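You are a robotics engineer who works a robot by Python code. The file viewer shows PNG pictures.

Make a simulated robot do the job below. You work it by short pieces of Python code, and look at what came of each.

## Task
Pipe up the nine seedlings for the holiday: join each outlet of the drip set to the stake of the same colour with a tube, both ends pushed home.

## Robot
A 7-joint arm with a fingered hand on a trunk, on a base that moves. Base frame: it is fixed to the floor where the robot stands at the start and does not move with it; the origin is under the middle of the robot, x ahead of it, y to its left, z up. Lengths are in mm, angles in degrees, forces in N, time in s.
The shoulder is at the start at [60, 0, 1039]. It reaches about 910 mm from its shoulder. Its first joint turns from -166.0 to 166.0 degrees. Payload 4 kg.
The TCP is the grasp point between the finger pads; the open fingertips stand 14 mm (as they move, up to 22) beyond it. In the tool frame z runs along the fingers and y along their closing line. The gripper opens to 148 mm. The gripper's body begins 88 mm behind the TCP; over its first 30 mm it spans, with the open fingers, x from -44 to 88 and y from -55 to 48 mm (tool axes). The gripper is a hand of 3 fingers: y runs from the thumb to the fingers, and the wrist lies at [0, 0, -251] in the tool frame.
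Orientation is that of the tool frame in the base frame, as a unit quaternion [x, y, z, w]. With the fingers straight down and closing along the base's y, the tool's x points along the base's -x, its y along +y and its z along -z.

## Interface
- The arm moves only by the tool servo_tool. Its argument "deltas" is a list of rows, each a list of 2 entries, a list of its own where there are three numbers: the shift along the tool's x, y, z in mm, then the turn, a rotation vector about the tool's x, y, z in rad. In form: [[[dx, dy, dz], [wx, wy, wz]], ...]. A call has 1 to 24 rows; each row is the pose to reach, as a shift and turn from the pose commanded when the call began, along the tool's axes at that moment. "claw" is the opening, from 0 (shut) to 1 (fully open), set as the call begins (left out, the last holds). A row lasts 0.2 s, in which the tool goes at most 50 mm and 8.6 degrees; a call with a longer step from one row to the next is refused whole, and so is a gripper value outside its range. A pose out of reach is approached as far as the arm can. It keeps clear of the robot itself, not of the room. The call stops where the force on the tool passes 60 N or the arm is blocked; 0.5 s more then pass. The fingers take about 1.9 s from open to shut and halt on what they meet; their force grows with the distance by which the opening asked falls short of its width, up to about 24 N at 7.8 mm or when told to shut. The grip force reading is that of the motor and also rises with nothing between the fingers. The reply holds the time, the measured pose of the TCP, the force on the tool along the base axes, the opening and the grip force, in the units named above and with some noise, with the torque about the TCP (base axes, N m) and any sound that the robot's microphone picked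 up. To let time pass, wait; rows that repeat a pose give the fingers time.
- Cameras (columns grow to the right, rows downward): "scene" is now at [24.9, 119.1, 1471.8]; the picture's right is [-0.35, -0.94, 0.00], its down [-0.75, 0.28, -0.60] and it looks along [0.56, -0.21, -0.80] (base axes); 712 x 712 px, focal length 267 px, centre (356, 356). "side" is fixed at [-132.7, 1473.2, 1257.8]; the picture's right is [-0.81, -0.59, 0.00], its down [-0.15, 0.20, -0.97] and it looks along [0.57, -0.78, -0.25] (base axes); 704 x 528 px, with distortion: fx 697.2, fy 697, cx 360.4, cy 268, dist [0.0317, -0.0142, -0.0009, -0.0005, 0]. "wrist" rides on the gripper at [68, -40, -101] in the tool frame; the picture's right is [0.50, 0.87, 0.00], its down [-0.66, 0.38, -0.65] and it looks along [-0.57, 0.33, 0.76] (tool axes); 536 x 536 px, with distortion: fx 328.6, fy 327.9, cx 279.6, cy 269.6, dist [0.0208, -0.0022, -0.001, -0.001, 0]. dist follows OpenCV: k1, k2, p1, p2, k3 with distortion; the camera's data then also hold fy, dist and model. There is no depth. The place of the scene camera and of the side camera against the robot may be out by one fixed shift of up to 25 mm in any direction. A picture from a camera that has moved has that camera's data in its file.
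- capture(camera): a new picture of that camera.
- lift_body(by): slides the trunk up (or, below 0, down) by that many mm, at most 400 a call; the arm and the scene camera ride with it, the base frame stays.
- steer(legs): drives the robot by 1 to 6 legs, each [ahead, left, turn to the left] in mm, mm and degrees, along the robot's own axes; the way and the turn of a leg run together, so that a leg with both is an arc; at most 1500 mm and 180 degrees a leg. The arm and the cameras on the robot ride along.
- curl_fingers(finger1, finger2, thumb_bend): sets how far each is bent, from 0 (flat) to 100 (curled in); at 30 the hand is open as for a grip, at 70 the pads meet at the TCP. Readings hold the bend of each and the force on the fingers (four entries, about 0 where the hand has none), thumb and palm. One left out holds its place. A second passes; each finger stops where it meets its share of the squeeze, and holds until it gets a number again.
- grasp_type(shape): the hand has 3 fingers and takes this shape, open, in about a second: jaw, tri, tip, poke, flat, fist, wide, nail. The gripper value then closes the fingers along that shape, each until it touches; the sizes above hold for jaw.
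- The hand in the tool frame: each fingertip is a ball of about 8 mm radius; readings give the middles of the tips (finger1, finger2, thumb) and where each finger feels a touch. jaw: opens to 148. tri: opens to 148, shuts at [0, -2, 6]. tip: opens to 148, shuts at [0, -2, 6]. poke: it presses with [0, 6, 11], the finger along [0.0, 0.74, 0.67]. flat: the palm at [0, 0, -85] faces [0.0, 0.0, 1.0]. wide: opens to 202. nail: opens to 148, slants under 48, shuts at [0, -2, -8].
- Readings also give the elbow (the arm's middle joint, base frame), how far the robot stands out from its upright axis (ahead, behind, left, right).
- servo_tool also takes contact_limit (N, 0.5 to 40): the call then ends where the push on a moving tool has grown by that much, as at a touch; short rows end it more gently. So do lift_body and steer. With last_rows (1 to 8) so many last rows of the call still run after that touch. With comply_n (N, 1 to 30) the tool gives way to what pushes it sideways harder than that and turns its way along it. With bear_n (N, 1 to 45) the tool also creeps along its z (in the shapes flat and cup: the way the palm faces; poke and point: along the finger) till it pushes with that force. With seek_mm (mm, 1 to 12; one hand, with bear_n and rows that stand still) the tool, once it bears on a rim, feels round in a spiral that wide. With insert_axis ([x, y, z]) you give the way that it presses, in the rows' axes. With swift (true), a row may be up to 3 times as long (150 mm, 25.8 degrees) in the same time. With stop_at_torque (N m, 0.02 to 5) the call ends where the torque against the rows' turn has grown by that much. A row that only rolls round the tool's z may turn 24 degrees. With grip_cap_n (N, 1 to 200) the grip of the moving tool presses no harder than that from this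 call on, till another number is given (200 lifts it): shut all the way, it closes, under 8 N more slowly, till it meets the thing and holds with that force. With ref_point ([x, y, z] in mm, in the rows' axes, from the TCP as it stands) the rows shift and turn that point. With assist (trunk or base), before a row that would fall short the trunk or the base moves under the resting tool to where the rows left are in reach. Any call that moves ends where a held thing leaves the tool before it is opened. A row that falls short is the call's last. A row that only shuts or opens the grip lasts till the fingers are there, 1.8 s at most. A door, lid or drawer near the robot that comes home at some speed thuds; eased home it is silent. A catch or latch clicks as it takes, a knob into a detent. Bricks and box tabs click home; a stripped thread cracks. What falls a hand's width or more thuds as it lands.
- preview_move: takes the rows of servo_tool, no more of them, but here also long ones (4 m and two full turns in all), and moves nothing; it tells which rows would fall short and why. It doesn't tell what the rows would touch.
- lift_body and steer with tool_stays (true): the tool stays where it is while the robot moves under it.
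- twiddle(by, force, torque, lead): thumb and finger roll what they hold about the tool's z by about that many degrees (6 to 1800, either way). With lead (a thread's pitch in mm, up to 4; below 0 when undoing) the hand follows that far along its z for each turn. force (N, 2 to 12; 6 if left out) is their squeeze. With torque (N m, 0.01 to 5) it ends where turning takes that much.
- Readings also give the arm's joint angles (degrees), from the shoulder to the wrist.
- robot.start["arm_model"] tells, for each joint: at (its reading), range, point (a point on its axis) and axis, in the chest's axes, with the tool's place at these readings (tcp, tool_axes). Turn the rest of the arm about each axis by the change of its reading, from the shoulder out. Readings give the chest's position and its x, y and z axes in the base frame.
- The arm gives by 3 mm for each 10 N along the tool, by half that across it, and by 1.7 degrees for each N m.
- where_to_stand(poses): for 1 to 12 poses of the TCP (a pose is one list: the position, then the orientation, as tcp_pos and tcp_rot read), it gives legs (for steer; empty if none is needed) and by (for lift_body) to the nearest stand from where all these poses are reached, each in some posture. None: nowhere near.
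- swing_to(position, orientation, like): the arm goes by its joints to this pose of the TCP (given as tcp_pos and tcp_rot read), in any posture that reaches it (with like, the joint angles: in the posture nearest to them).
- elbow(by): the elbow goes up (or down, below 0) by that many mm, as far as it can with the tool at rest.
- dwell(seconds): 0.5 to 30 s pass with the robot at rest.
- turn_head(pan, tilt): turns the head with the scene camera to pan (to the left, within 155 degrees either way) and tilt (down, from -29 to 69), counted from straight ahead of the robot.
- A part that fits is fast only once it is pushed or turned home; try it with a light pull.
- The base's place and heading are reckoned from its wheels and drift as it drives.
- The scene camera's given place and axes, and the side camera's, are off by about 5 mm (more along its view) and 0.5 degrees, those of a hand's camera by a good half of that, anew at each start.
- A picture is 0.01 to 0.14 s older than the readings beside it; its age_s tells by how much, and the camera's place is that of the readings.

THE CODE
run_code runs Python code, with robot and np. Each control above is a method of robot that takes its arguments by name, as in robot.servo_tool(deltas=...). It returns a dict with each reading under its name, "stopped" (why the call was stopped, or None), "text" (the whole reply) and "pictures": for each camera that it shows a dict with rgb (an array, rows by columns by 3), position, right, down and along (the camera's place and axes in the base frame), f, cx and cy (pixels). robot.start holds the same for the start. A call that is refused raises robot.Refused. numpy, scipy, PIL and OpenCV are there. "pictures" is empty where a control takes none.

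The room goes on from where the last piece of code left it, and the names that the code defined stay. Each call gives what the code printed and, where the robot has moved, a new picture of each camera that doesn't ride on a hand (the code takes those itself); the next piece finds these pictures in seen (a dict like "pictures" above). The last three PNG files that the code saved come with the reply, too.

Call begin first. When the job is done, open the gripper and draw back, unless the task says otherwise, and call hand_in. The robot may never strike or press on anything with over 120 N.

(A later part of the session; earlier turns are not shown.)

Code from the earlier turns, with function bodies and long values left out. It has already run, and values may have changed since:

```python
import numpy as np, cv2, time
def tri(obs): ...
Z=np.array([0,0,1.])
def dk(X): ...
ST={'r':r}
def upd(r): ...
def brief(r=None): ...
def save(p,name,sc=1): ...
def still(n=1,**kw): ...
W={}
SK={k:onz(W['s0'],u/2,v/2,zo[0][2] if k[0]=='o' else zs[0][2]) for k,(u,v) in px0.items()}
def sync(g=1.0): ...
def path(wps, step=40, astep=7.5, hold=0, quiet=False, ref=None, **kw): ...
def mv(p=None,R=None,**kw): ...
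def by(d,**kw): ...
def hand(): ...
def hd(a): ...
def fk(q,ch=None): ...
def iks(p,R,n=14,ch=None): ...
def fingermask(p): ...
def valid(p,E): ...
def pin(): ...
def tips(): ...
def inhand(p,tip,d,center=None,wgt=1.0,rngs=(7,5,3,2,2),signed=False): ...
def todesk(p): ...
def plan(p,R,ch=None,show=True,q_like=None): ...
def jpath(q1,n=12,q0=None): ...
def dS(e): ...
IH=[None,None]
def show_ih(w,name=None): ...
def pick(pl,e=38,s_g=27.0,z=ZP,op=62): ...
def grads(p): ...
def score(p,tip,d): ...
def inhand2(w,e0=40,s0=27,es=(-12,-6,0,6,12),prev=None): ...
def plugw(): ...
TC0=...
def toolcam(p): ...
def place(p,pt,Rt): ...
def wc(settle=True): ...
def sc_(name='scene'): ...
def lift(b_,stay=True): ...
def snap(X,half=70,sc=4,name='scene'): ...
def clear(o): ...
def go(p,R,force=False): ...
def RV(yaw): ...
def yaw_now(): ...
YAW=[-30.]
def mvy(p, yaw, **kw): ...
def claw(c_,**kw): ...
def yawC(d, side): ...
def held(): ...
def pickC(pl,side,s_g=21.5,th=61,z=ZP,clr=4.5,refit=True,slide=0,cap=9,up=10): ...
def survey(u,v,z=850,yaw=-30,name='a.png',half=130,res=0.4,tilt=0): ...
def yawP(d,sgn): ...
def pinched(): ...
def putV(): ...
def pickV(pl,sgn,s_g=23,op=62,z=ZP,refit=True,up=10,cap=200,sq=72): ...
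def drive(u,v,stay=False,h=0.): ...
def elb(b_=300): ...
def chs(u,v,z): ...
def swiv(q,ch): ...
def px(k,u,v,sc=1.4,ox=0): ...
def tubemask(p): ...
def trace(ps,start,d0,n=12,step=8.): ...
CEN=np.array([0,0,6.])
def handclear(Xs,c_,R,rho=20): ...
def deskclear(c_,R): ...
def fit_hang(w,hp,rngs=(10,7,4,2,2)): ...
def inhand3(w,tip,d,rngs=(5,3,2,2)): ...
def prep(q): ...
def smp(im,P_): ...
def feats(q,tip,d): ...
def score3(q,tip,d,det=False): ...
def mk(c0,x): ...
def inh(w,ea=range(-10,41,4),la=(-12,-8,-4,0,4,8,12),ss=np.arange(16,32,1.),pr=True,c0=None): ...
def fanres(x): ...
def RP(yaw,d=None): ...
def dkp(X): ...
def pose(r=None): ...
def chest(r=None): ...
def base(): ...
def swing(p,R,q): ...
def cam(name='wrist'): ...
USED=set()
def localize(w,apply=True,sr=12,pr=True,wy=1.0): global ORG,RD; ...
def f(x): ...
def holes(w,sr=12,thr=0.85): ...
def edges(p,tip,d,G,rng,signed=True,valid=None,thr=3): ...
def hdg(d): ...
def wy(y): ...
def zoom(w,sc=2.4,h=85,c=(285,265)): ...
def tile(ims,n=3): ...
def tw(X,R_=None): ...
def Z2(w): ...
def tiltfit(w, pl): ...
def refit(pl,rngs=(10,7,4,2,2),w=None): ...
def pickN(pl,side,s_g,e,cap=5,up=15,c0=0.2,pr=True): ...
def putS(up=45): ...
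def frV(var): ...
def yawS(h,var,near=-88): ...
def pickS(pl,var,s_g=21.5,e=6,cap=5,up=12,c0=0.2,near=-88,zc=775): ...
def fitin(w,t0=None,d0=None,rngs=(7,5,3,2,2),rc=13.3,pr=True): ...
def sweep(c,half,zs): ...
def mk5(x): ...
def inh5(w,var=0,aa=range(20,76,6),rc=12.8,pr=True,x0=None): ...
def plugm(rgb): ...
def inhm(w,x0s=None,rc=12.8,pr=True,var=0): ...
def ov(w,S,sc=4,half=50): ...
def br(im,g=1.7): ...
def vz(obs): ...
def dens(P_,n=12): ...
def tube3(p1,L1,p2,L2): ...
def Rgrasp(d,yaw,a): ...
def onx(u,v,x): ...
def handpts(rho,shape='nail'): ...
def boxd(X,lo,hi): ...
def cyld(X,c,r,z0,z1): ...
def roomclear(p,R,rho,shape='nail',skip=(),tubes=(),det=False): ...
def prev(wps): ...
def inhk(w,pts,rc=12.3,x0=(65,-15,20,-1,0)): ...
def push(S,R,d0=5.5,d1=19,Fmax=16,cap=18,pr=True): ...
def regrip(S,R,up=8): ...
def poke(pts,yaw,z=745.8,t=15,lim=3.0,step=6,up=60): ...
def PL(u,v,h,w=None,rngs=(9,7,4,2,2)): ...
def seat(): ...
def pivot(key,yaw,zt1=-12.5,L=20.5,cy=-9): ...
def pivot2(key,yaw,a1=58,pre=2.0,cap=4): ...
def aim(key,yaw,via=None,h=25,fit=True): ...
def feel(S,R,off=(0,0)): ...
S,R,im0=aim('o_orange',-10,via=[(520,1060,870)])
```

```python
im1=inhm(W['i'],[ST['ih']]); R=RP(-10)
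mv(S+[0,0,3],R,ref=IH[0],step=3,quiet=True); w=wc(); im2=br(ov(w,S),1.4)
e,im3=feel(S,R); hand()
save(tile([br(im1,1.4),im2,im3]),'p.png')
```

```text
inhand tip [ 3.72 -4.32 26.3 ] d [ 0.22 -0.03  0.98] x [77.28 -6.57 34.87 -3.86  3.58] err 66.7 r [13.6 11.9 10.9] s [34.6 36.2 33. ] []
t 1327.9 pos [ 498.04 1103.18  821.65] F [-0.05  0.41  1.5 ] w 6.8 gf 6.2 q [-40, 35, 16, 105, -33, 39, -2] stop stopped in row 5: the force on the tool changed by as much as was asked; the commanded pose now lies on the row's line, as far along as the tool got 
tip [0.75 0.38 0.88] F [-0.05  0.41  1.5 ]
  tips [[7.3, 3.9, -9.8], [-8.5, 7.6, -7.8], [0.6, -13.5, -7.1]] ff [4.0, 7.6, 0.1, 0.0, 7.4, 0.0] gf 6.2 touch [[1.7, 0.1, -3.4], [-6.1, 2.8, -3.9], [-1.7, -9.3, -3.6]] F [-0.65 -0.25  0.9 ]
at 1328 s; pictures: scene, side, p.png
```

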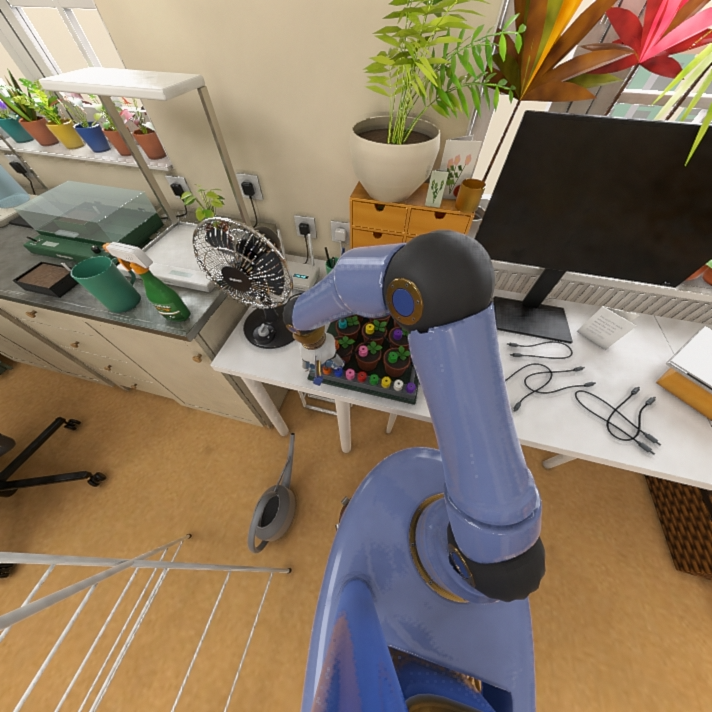

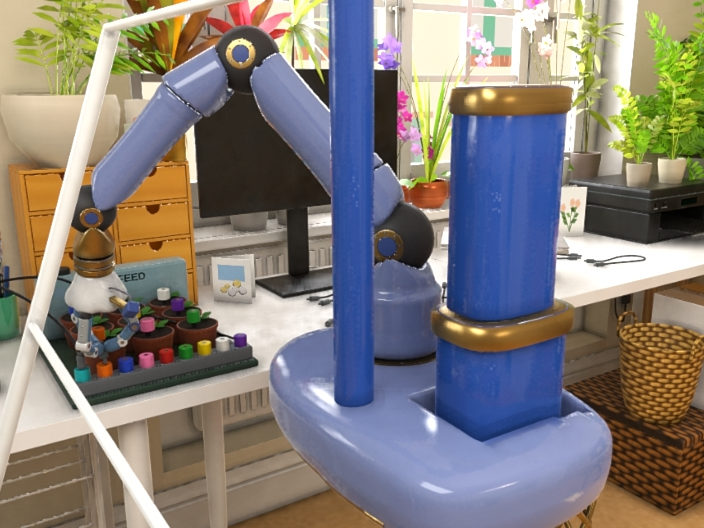

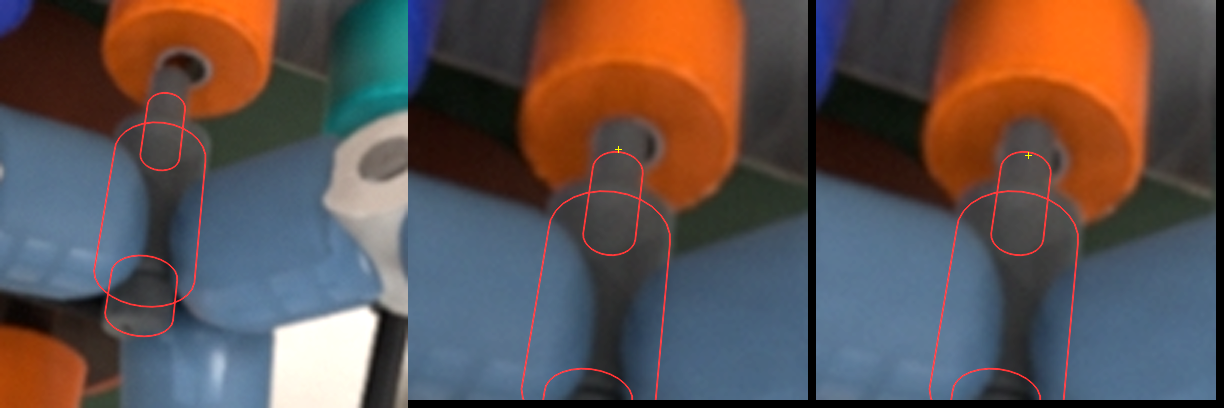

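```python
by([0,0,4],step=3,quiet=True)
im0=inhk(W['i'],[(0.3,(284,197.3)),(38.6,(271,278))],rc=11.8,x0=(69,-7,33.5,-3.5,3.8))
im1=fitin(W['i'],rngs=(3,2,2),rc=11.8)
R=RP(-10); mv(S+[0,0,3],R,ref=IH[0],step=3,quiet=True); w=wc(); im2=br(ov(w,S),1.4)
e,im3=feel(S,R); hand()
save(tile([br(im1,1.4),im2,im3]),'p.png')
```

```text
inhand tip [ 9.04 -6.39 24.4 ] d [ 0.38 -0.08  0.92] x [ 67.44 -11.7   34.27  -4.43   3.25] res [ 0.2  0.   0.8  0.1  1.9  0.1 -1.4] s [33.  37.4 31.7]
inhand tip [10.21 -7.45 21.55] d [ 0.38 -0.1   0.92] a 66.9 s [31.  35.6 29.4] r [12.5 13.1  9.2] (0.11, [54])
t 1332.1 pos [ 499.67 1102.85  821.75] F [0.37 0.14 1.  ] w 6.0 gf 7.5 q [-52, 32, 6, 112, -46, 29, 15] stop stopped in row 3: the force on the tool changed by as much as was asked; the commanded pose now lies on the row's line, as far along as the tool got 
tip [-1.14 -0.79  3.12] F [0.37 0.14 1.  ]
  tips [[7.3, 3.9, -9.8], [-8.5, 7.6, -7.8], [0.6, -13.5, -7.1]] ff [3.2, 8.1, 0.1, 0.1, 8.0, 0.0] gf 6.3 touch [[2.4, 0.3, -3.3], [-5.9, 3.1, -4.9], [-1.2, -9.2, -3.9]] F [-0.25  1.19  2.  ]
at 1333 s; pictures: scene, side, p.png
```

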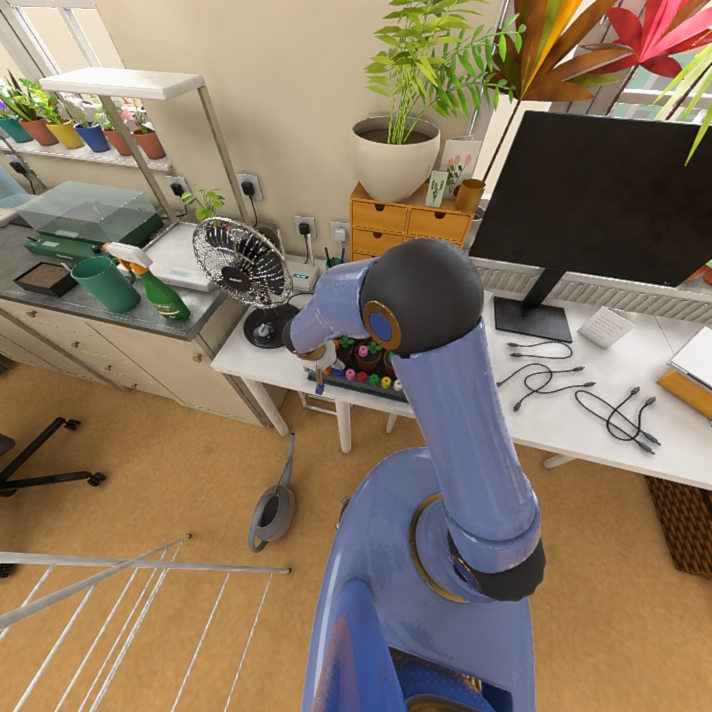

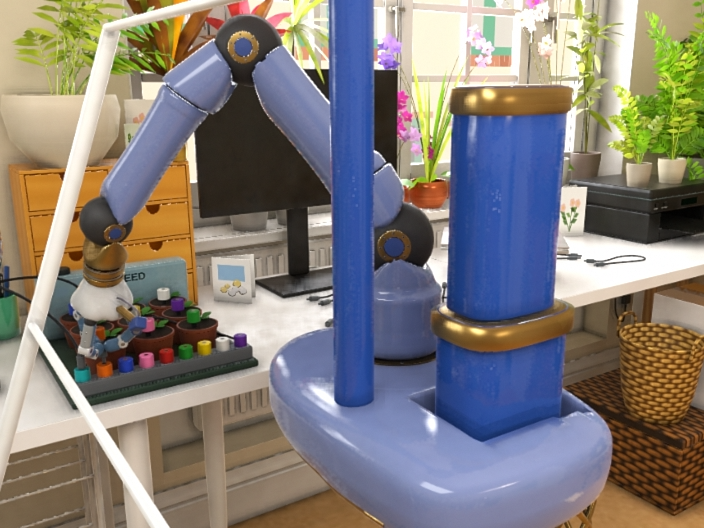

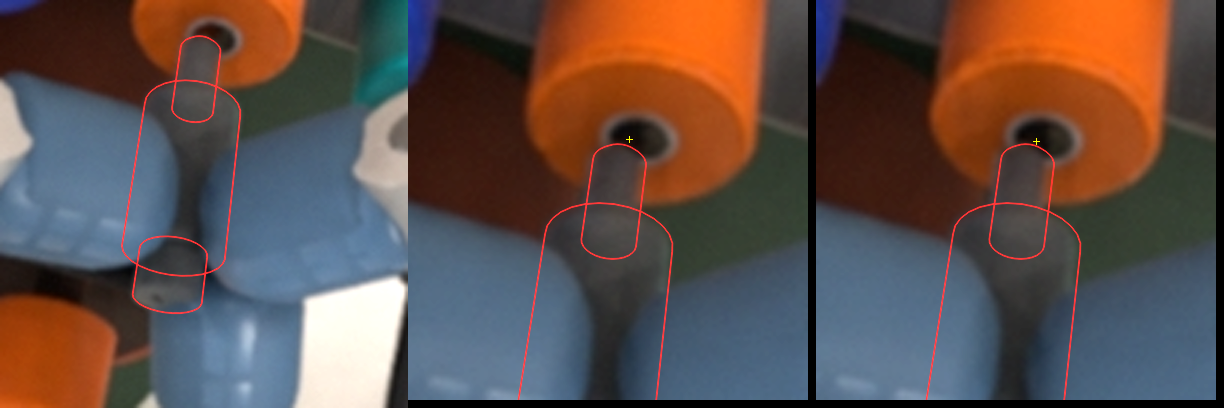

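```python
def fixdepth(S):
    p,R_=pose(); h=(tw(IH[0])-S)[2]; v=IH[0]-TC0['position']; v/=np.linalg.norm(v); k=-h/(R_@v)[2]
    IH[0]=IH[0]+k*v; print('depth fix',round(k,1),IH[0])
fixdepth(S); by([0,0,3],step=3,quiet=True)
mv(S+[0,0,2.5],R,ref=IH[0],step=3,quiet=True); w=wc(); im2=br(ov(w,S),1.4)
e,im3=feel(S,R); hand()
save(tile([im2,im3]),'p.png')
```

```text
depth fix 5.0 [ 8.14 -6.3  25.92]
t 1336.8 pos [ 497.1  1103.68  818.85] F [0.7  1.24 1.1 ] w 6.0 gf 9.4 q [-52, 32, 5, 113, -47, 29, 16] stop stopped in row 10: the force on the tool changed by as much as was asked; the commanded pose now lies on the row's line, as far along as the tool got 
tip [ 0.04  0.95 -2.91] F [0.7  1.24 1.1 ]
  tips [[7.3, 3.9, -9.8], [-8.5, 7.6, -7.8], [0.6, -13.5, -7.1]] ff [4.2, 8.2, 0.0, 0.1, 8.1, 0.0] gf 6.4 touch [[1.8, -0.8, -3.1], [-6.0, 2.6, -3.2], [-1.3, -9.3, -3.6]] F [-0.63  0.51  0.9 ]
at 1337 s; pictures: scene, side, p.png
```

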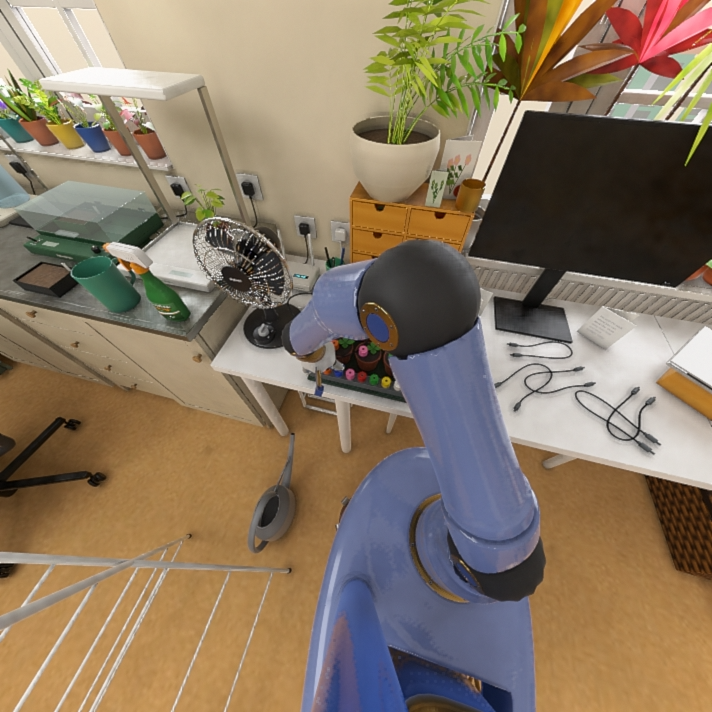

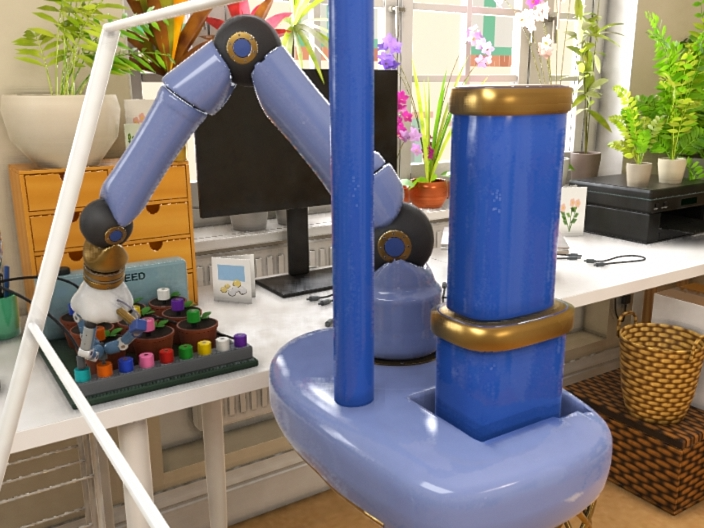

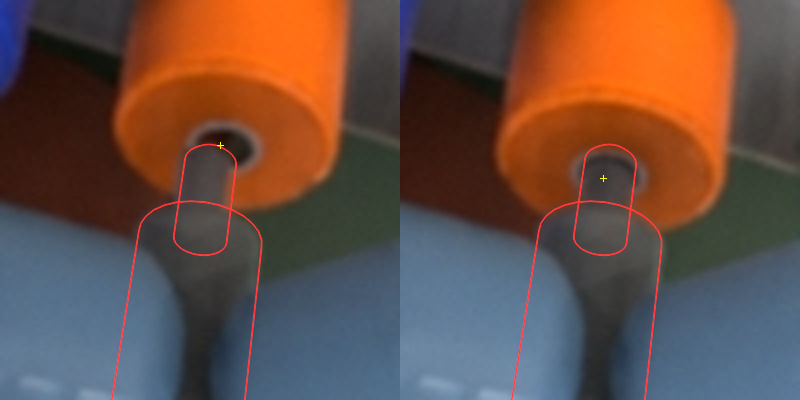

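```python
ok=push(S,R,d0=4.5,d1=24,cap=14); w=wc(); save(br(ov(w,S),1.3),'p.png')
```

```text
['heard: snap']
snap [(np.float64(4.5), -3.7, 3.3), (np.float64(6.0), -5.1, 4.1), (np.float64(7.5), -5.6, 6.3), (np.float64(9.0), -6.4, 8.3), (np.float64(10.5), -6.8, 10.9), (np.float64(12.0), -9.0, 12.2), (np.float64(13.5), -8.7, 7.7), (np.float64(15.0), -11.6, 7.5), (np.float64(16.5), -11.8, 13.3)] F [-1.15  0.2  13.3 ]
  tips [[5.6, 4.5, -10.3], [-7.0, 9.0, -8.0], [0.0, -12.9, -6.8]] ff [12.6, 17.5, 0.1, 0.1, 17.9, 0.0] gf 13.4 touch [[2.3, 0.6, -4.6], [-5.0, 4.4, -2.6], [-1.8, -8.8, -2.6]] F [-1.15  0.2  13.3 ]
at 1344 s; pictures: scene, side, p.png
```

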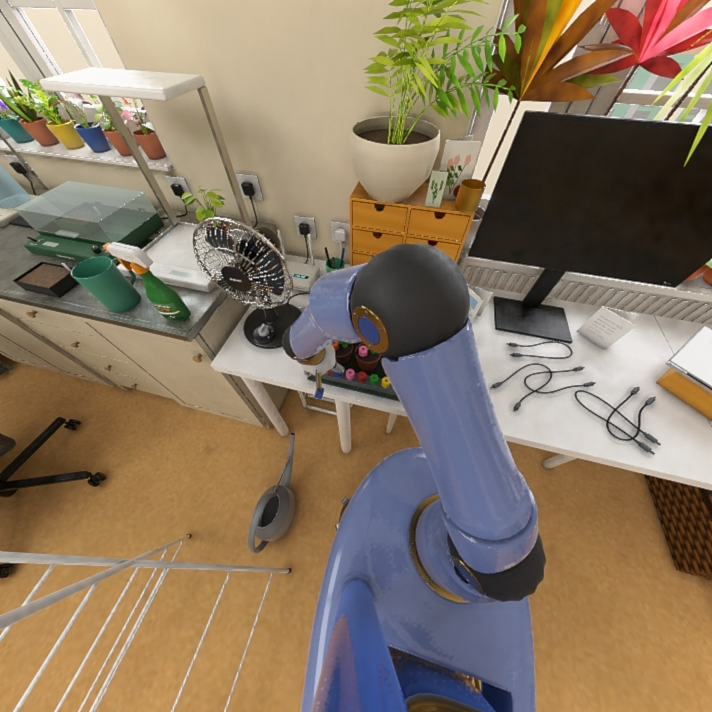

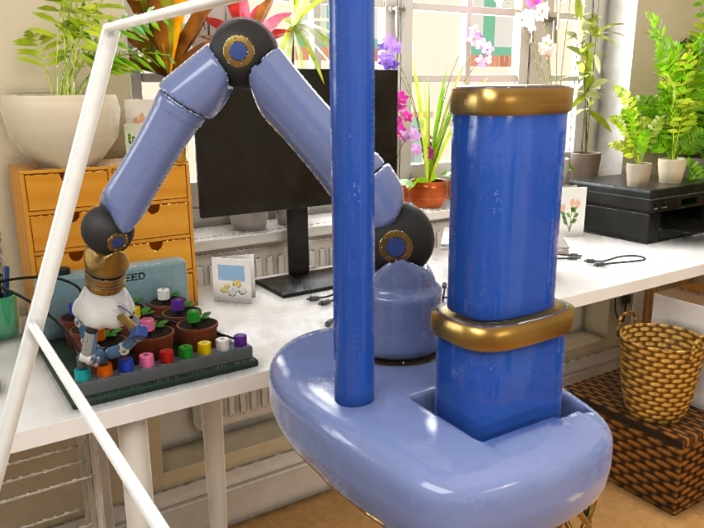

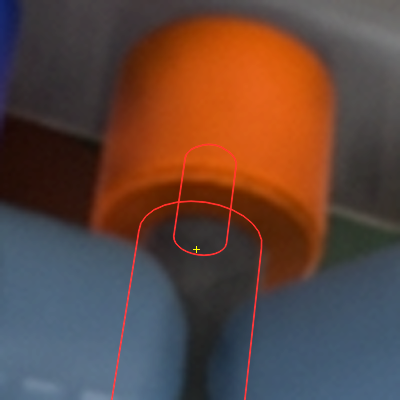

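```python
def release(key,S,R,back=None,c=0.26):
    mv(S+[0,0,-12],R,ref=IH[0],step=2,hold=1,quiet=True)
    claw(c,grip_cap_n=200); sync(); USED.add(key)
    r=by(-22*R[:,2],step=6,contact_limit=4,quiet=True)
    b_=R[:,0]*[1,1,0]; b_=b_/np.linalg.norm(b_) if back is None else hd(back)
    r=by(35*b_+[0,0,30],step=12,quiet=True); F=np.linalg.norm(r['contact_force'])
    if F>3: print('force on retreat',F); return
    r=by(10*b_+[0,0,60],step=20,quiet=True,claw=0.7); print('F',dk(r['contact_force']))
release('o_orange',S,R)
mv(np.array([490,960,950.]),RV(-30),quiet=True,claw=0.8); YAW[0]=-30
w=wc(); localize(w); save(w,'w.png',1.5); save(snap([480,950,720],half=130,sc=3,name='side'),'d.png')
```

```text
F [-0.52 -0.31 -0.9 ]
loc n 15 shift [-1.01  0.91 -0.03 -0.07] res 0.31
at 1353 s; pictures: scene, side, w.png, d.png
```

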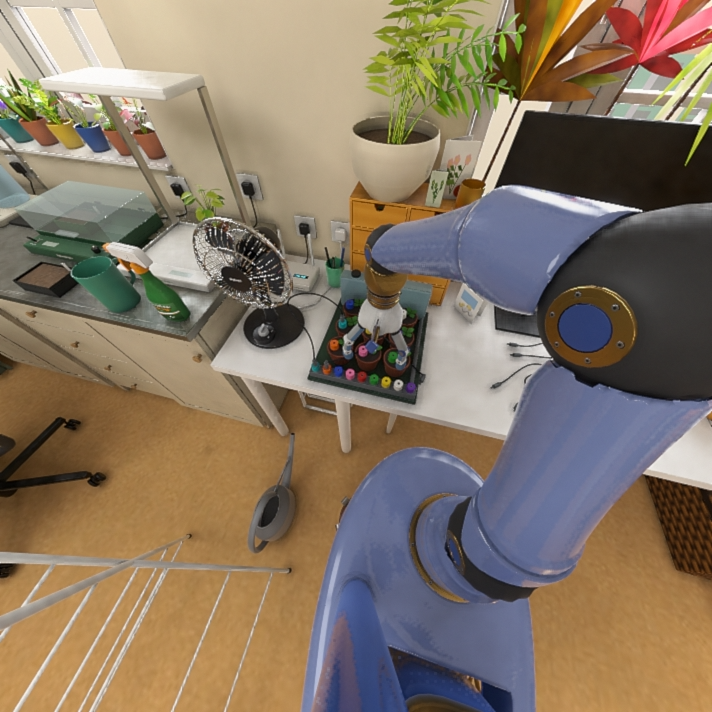

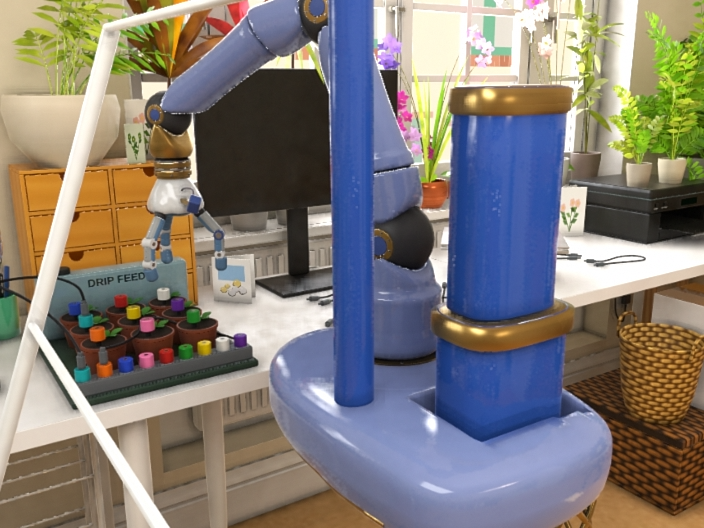

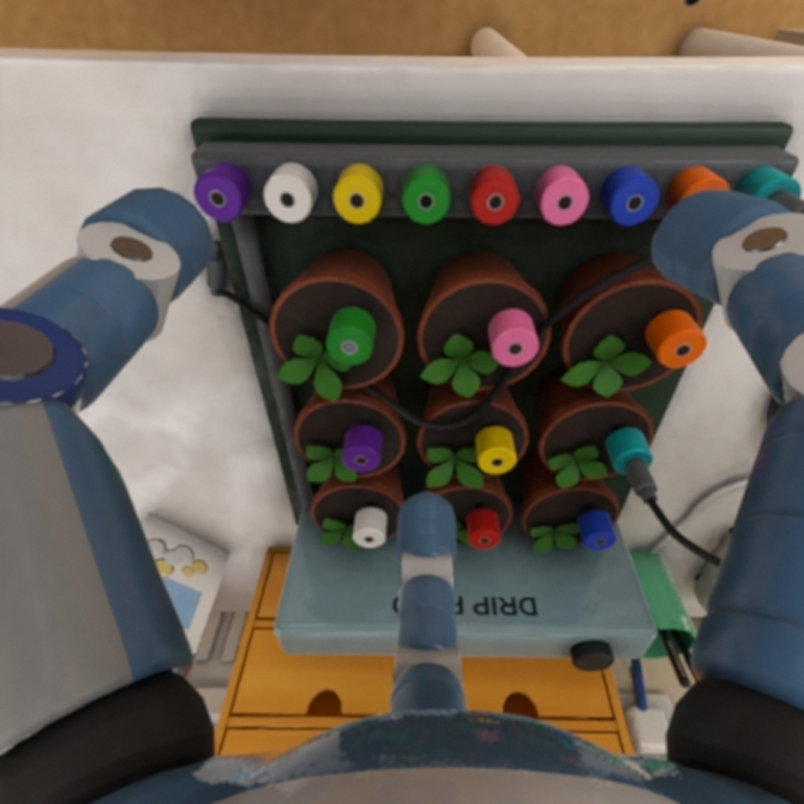

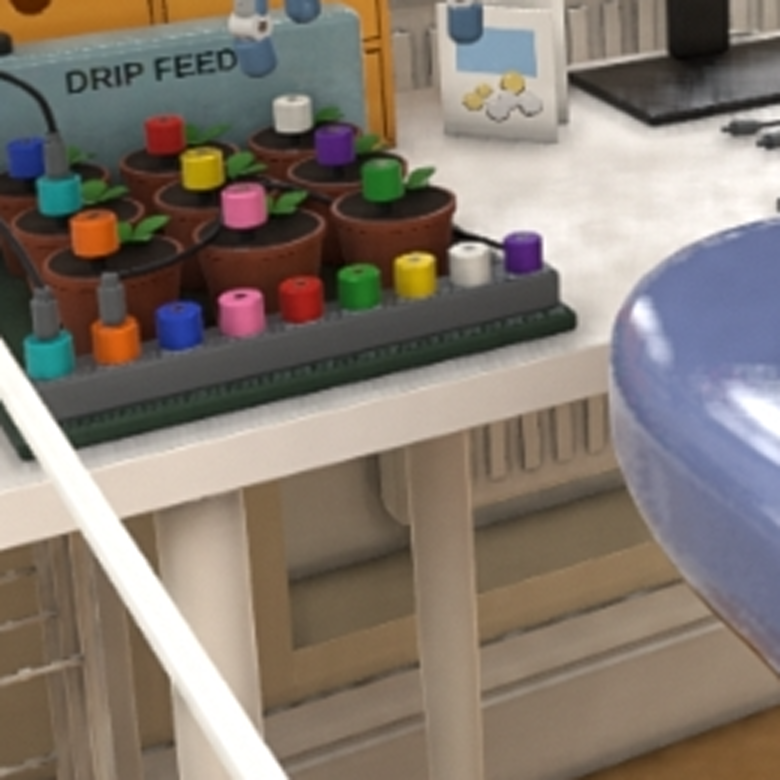

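```python
mvy([570,820,880],-30,quiet=True,claw=0.8); w1=wc(); localize(w1)
mvy([580,830,880],60,quiet=True); w2=wc(); localize(w2)
save(br(np.hstack([w1['rgb'],w2['rgb']]),1.4),'w.png',1.5)
```

```text
loc n 2 shift [-0.03  0.6   0.16  0.16] res 0.1
loc n 10 shift [-1.26 -0.9   1.4  -0.25] res 0.69
at 1359 s; pictures: scene, side, w.png
```

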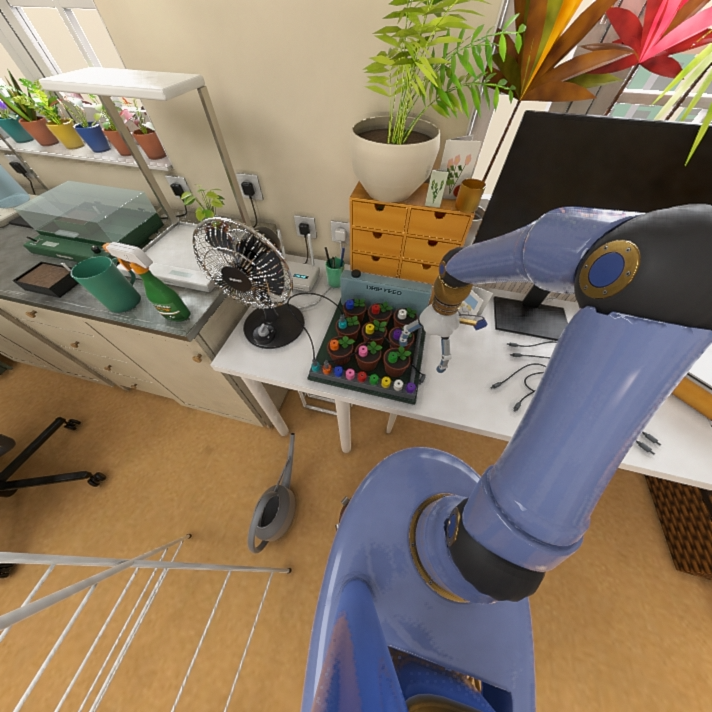

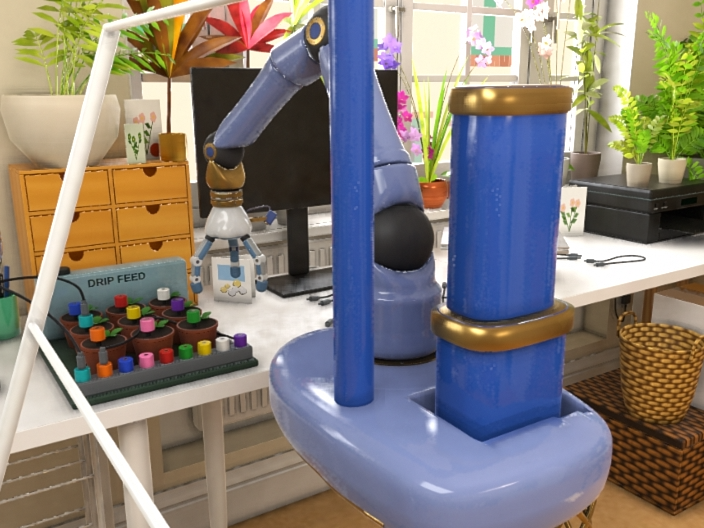

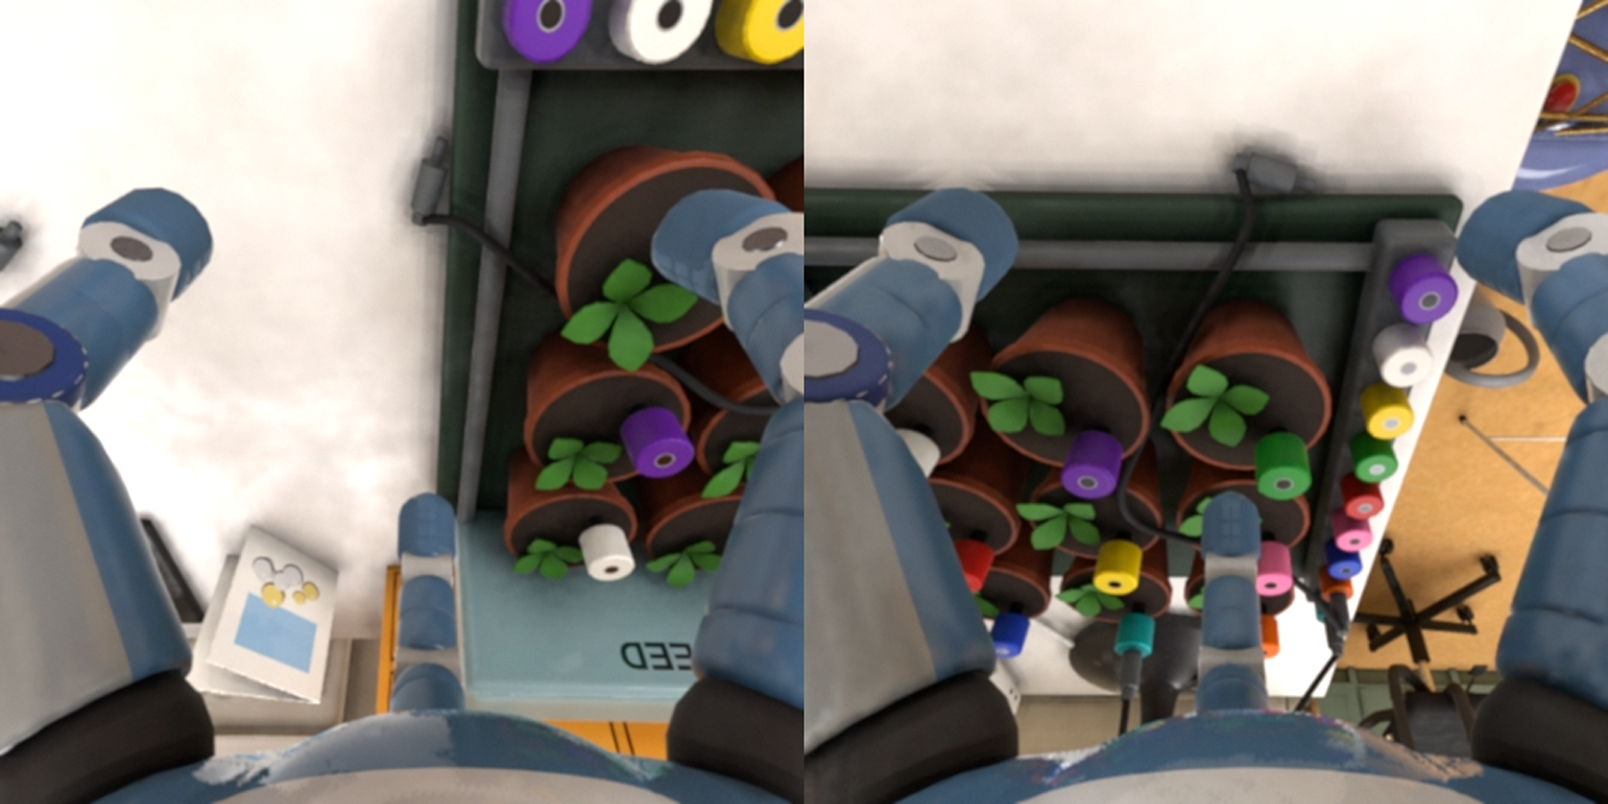

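```python
L1=np.array([(428,218),(450,221),(475,234),(500,252),(525,272),(552,293),(665,365),(700,388),(735,405),(765,411)])/1.5
L2=np.array([(438,165),(444,200),(440,235),(424,270),(402,305),(380,340),(360,390),(335,445),(317,490),(325,520),(360,535)])/1.5
T3=tube3(w1,L1,w2,L2); print(T3)
print(tri([(w1,442/1.5,138/1.5),(w2,508/1.5,186/1.5)]),tri([(w1,424/1.5,220/1.5),(w2,432/1.5,162/1.5)]))
for X in T3[1:5]:
  for dz in (0,5):
    print(X[:3],dz,[(y,roomclear(X[:3]-[0,0,dz]-RV(y)@np.array([0,-3,6.]),RV(y),17,'jaw')) for y in (60,90,120,-60,-90,-120)])
```

```text
[[574.5  819.37 753.62   0.4 ]
 [573.48 829.39 760.04   0.2 ]
 [576.19 840.39 768.04   0.4 ]
 [581.75 851.09 772.92   0.8 ]
 [589.77 863.25 776.5    0.4 ]
 [597.93 875.91 779.68   0.6 ]
 [624.15 929.29 799.14   1.2 ]
 [631.4  944.66 805.61   0.4 ]
 [638.6  962.03 808.97   0.4 ]
 [634.75 969.57 817.79   0.4 ]]
(array([543.56, 824.47, 742.69]), [0.7, 0.7]) (array([579.27, 816.19, 740.43]), [1.9, 1.9])
[573.48 829.39 760.04] 0 [(60, (np.float64(-13.5), 'pipe', 14)), (90, (np.float64(-12.0), 'pipe', 15)), (120, (np.float64(-5.5), 'pipe', 16)), (-60, (np.float64(-13.5), 'pipe', 1)), (-90, (np.float64(-12.0), 'pipe', 2)), (-120, (np.float64(-5.5), 'pipe', 3))]
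[573.48 829.39 760.04] 5 [(60, (np.float64(-15.5), 'pots_green', 21)), (90, (np.float64(-13.0), 'pipe', 15)), (120, (np.float64(-7.1), 'pipe', 17)), (-60, (np.float64(-14.4), 'pots_green', 8)), (-90, (np.float64(-13.0), 'pipe', 2)), (-120, (np.float64(-7.1), 'pipe', 4))]
[576.19 840.39 768.04] 0 [(60, (np.float64(-17.5), 'pots_green', 19)), (90, (np.float64(-10.9), 'pots_green', 19)), (120, (np.float64(-12.4), 'pipe', 13)), (-60, (np.float64(-16.6), 'pots_green', 6)), (-90, (np.float64(-9.9), 'pipe', 0)), (-120, (np.float64(-12.4), 'pipe', 0))]
[576.19 840.39 768.04] 5 [(60, (np.float64(-18.2), 'pots_green', 19)), (90, (np.float64(-13.4), 'pots_green', 20)), (120, (np.float64(-13.5), 'pipe', 14)), (-60, (np.float64(-16.6), 'pots_green', 6)), (-90, (np.float64(-9.9), 'pipe', 0)), (-120, (np.float64(-13.5), 'pipe', 1))]
[581.75 851.09 772.92] 0 [(60, (np.float64(-19.3), 'pots_green', 18)), (90, (np.float64(-19.3), 'pots_green', 18)), (120, (np.float64(-6.7), 'pipe', 13)), (-60, (np.float64(-19.3), 'pots_green', 5)), (-90, (np.float64(-8.1), 'pipe', 26)), (-120, (np.float64(-6.7), 'pipe', 0))]
[581.75 851.09 772.92] 5 [(60, (np.float64(-22.7), 'pots_green', 18)), (90, (np.float64(-19.7), 'pots_green', 18)), (120, (np.float64(-6.9), 'pipe', 13)), (-60, (np.float64(-19.9), 'pots_green', 5)), (-90, (np.float64(-13.1), 'pipe', 26)), (-120, (np.float64(-6.9), 'pipe', 0))]
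[589.77 863.25 776.5 ] 0 [(60, (np.float64(-20.5), 'pots_green', 17)), (90, (np.float64(-23.0), 'pots_green', 16)), (120, (np.float64(-15.7), 'pots_green', 18)), (-60, (np.float64(-17.6), 'pots_green', 4)), (-90, (np.float64(-5.9), 'pots_purple', 6)), (-120, (np.float64(-15.7), 'pots_green', 31))]
[589.77 863.25 776.5 ] 5 [(60, (np.float64(-21.9), 'pots_green', 17)), (90, (np.float64(-25.5), 'pots_green', 17)), (120, (np.float64(-17.7), 'pots_green', 18)), (-60, (np.float64(-20.7), 'pots_green', 5)), (-90, (np.float64(-9.5), 'pipe', 13)), (-120, (np.float64(-18.5), 'pots_green', 31))]
at 1359 s; pictures: none, as the robot has not moved
```

```python
upd(robot.grasp_type(shape='jaw')); claw(0.15,grip_cap_n=200)
R=RV(0); ref=CEN; X=np.array([574.5,821.5,759.])
print(roomclear(X-R@ref,R,19,'jaw'))
mvy(X+[0,0,45],0,quiet=True); mv(X+[0,0,14],R,ref=ref,step=10,quiet=True)
out=[zoom(wc(),1.8,100,(285,245))]
r=mv(X,R,ref=ref,step=1.5,contact_limit=2.0); hand(); out.append(zoom(cam('wrist'),1.8,100,(285,245)))
if r['stopped']: by([0,0,1],quiet=True)
still(8,claw=0,grip_cap_n=10); hand(); out.append(zoom(cam('wrist'),1.8,100,(285,245)))
r=by([3,0,30],step=5,quiet=True); hand(); out.append(zoom(wc(),1.8,100,(285,245)))
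save(br(tile(out,4),1.3),'p.png'); save(snap([575,830,790],half=60,sc=5,name='side'),'d.png')
```

```text
(np.float64(-1.0), 'tray', 0)
t 1369.1 pos [575.39 821.41 765.02] F [-0.06 -0.67 -0.6 ] w 21.6 gf 0.2 q [-7, 36, 5, 114, -6, 31, -74] stop None 
  tips [[16.6, 9.0, 6.8], [-16.3, 9.3, 6.1], [-0.6, -20.0, 5.9]] ff [0.1, 0.1, 0.0, 0.0, 0.0, 0.0] gf 0.2 touch None F [-0.06 -0.67 -0.6 ]
  tips [[6.4, 3.6, 7.3], [-5.3, 3.4, 8.8], [0.2, -5.1, 7.2]] ff [0.0, 0.0, 0.0, 0.0, 0.0, 0.1] gf 9.9 touch None F [0.67 0.48 0.5 ]
  tips [[6.4, 3.6, 7.3], [-5.3, 3.4, 8.8], [0.2, -5.1, 7.2]] ff [0.1, 0.0, 0.1, 0.0, 0.1, 0.0] gf 9.9 touch None F [-0.25  0.65 -0.2 ]
at 1377 s; pictures: scene, side, p.png, d.png
```

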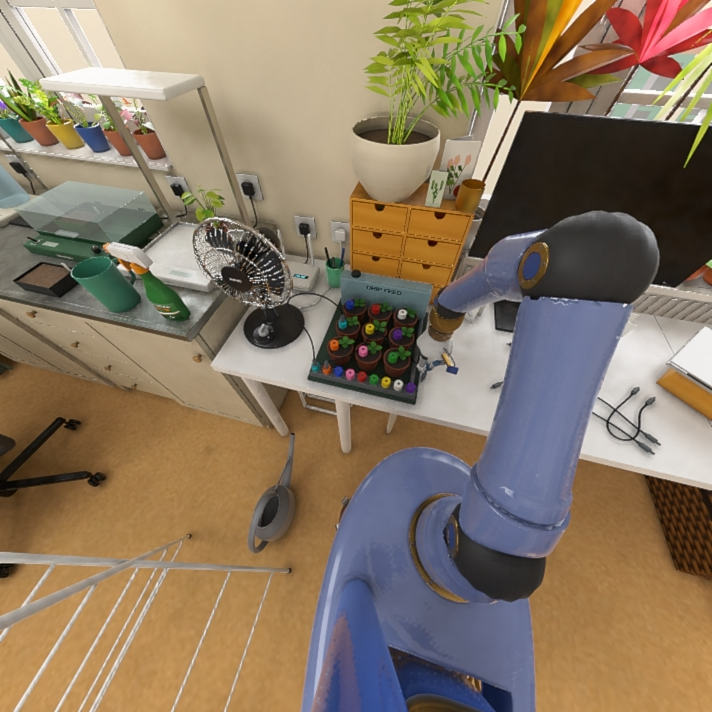

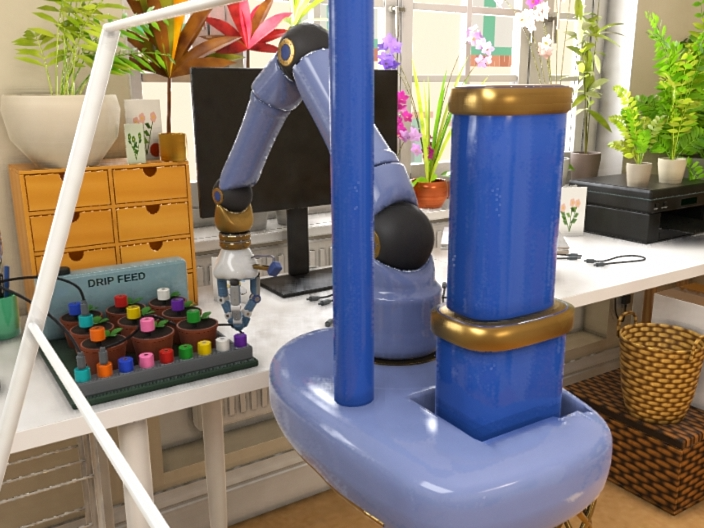

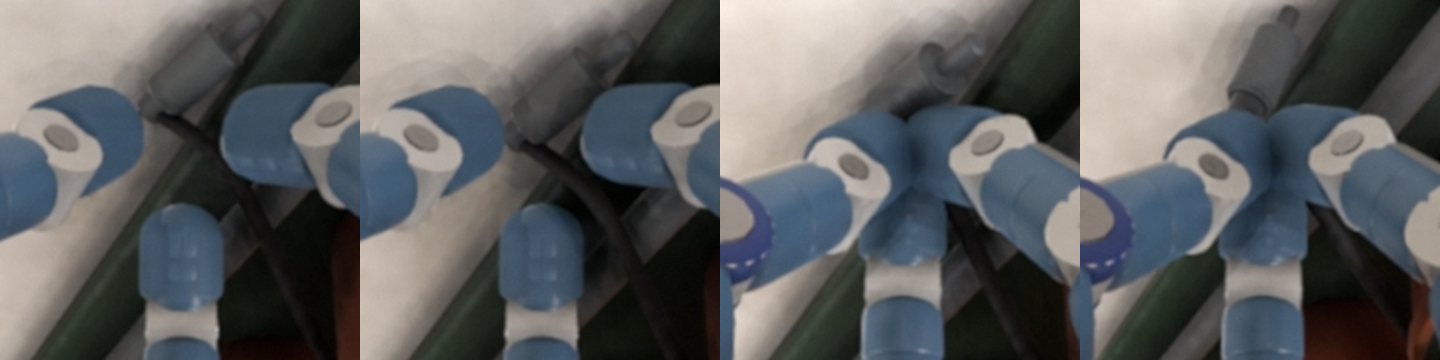

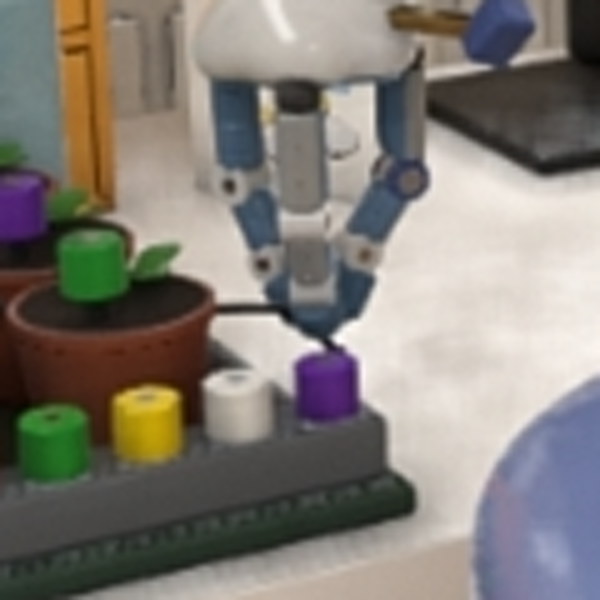

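```python
out=[]
for p_ in ([600,835,850],[625,860,900],[650,900,1000]):
    r=mvy(p_,0,step=12,contact_limit=3.5,quiet=True); print(dk(r['contact_force'])); out.append(snap([580,950,880],half=100,sc=2,name='side'))
    if r['stopped']: break
save(tile(out),'d.png'); save(wc(),'w.png')
```

```text
[-0.43 -0.27 -0.5 ]
[ 0.23 -0.87 -0.5 ]
[-0.16  0.69 -0.3 ]
at 1394 s; pictures: scene, side, d.png, w.png
```

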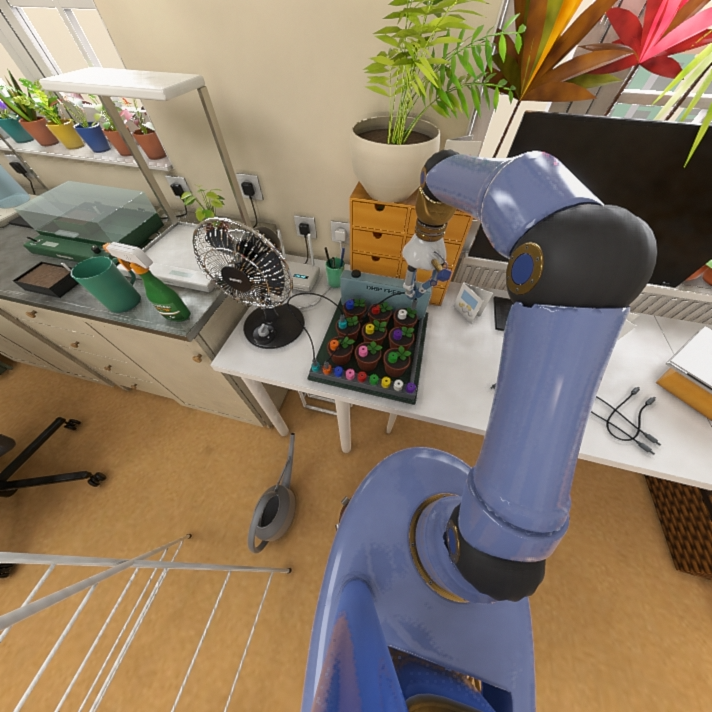

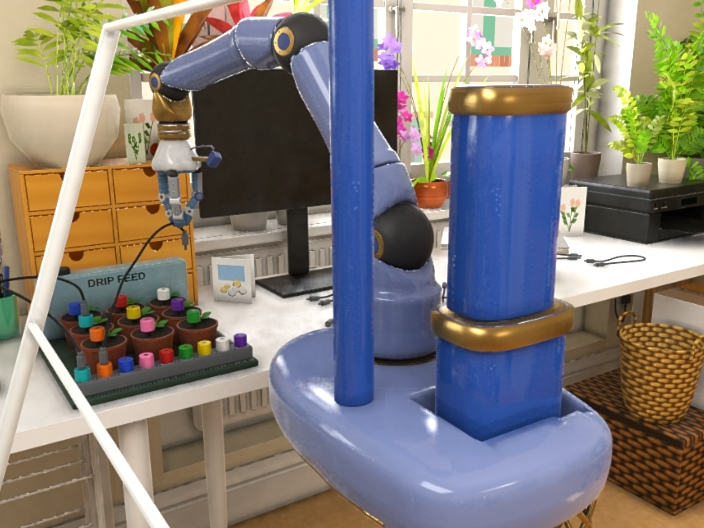

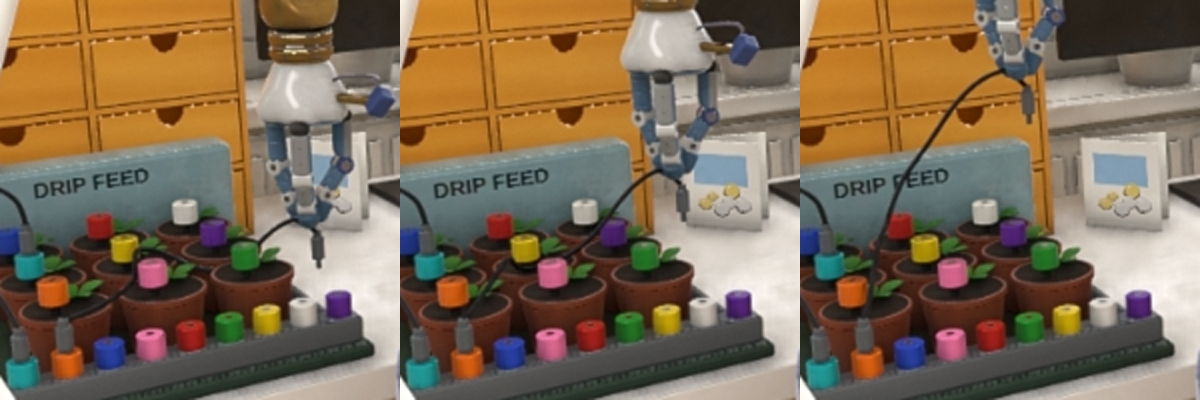

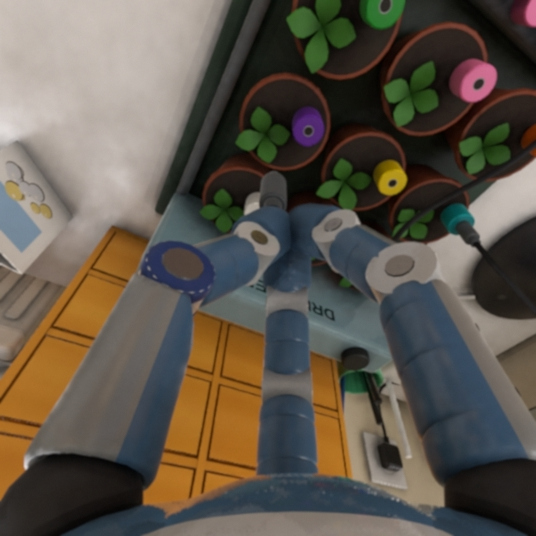

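```python
mvy([520,920,980],-5,step=25,quiet=True); mvy([420,1000,880],-45,step=25,quiet=True)
drive(0,720,stay=True)
mvy([385,1060,760],-75,step=25,quiet=True); brief()
lift(-280)
r=mvy([395,1095,560],-90,step=25); print(dk(r['contact_force']))
save(snap([420,1090,650],half=130,sc=3,name='side'),'d.png')
```

```text
base (array([  4.46, 718.69]), np.float64(-0.3297147428562184)) None
t 1406.0 pos [ 385.28 1059.46  758.82] F [ 0.   0.  -0.2] w 0.0 gf 10.0 q [-46, 41, 1, 103, -1, 35, 33] stop None 
t 1411.0 pos [ 385.3  1059.68  759.12] F [ 0.26 -0.11 -0.1 ] w 0.0 gf 9.3 q [-46, 19, 1, 85, 0, 76, 32] stop None 
t 1413.7 pos [ 393.54 1092.82  560.62] F [0.62 0.89 0.5 ] w 0.0 gf 9.9 q [-50, 37, -1, 94, 0, 49, 49] stop None 
[0.62 0.89 0.5 ]
at 1415 s; pictures: scene, side, d.png
```

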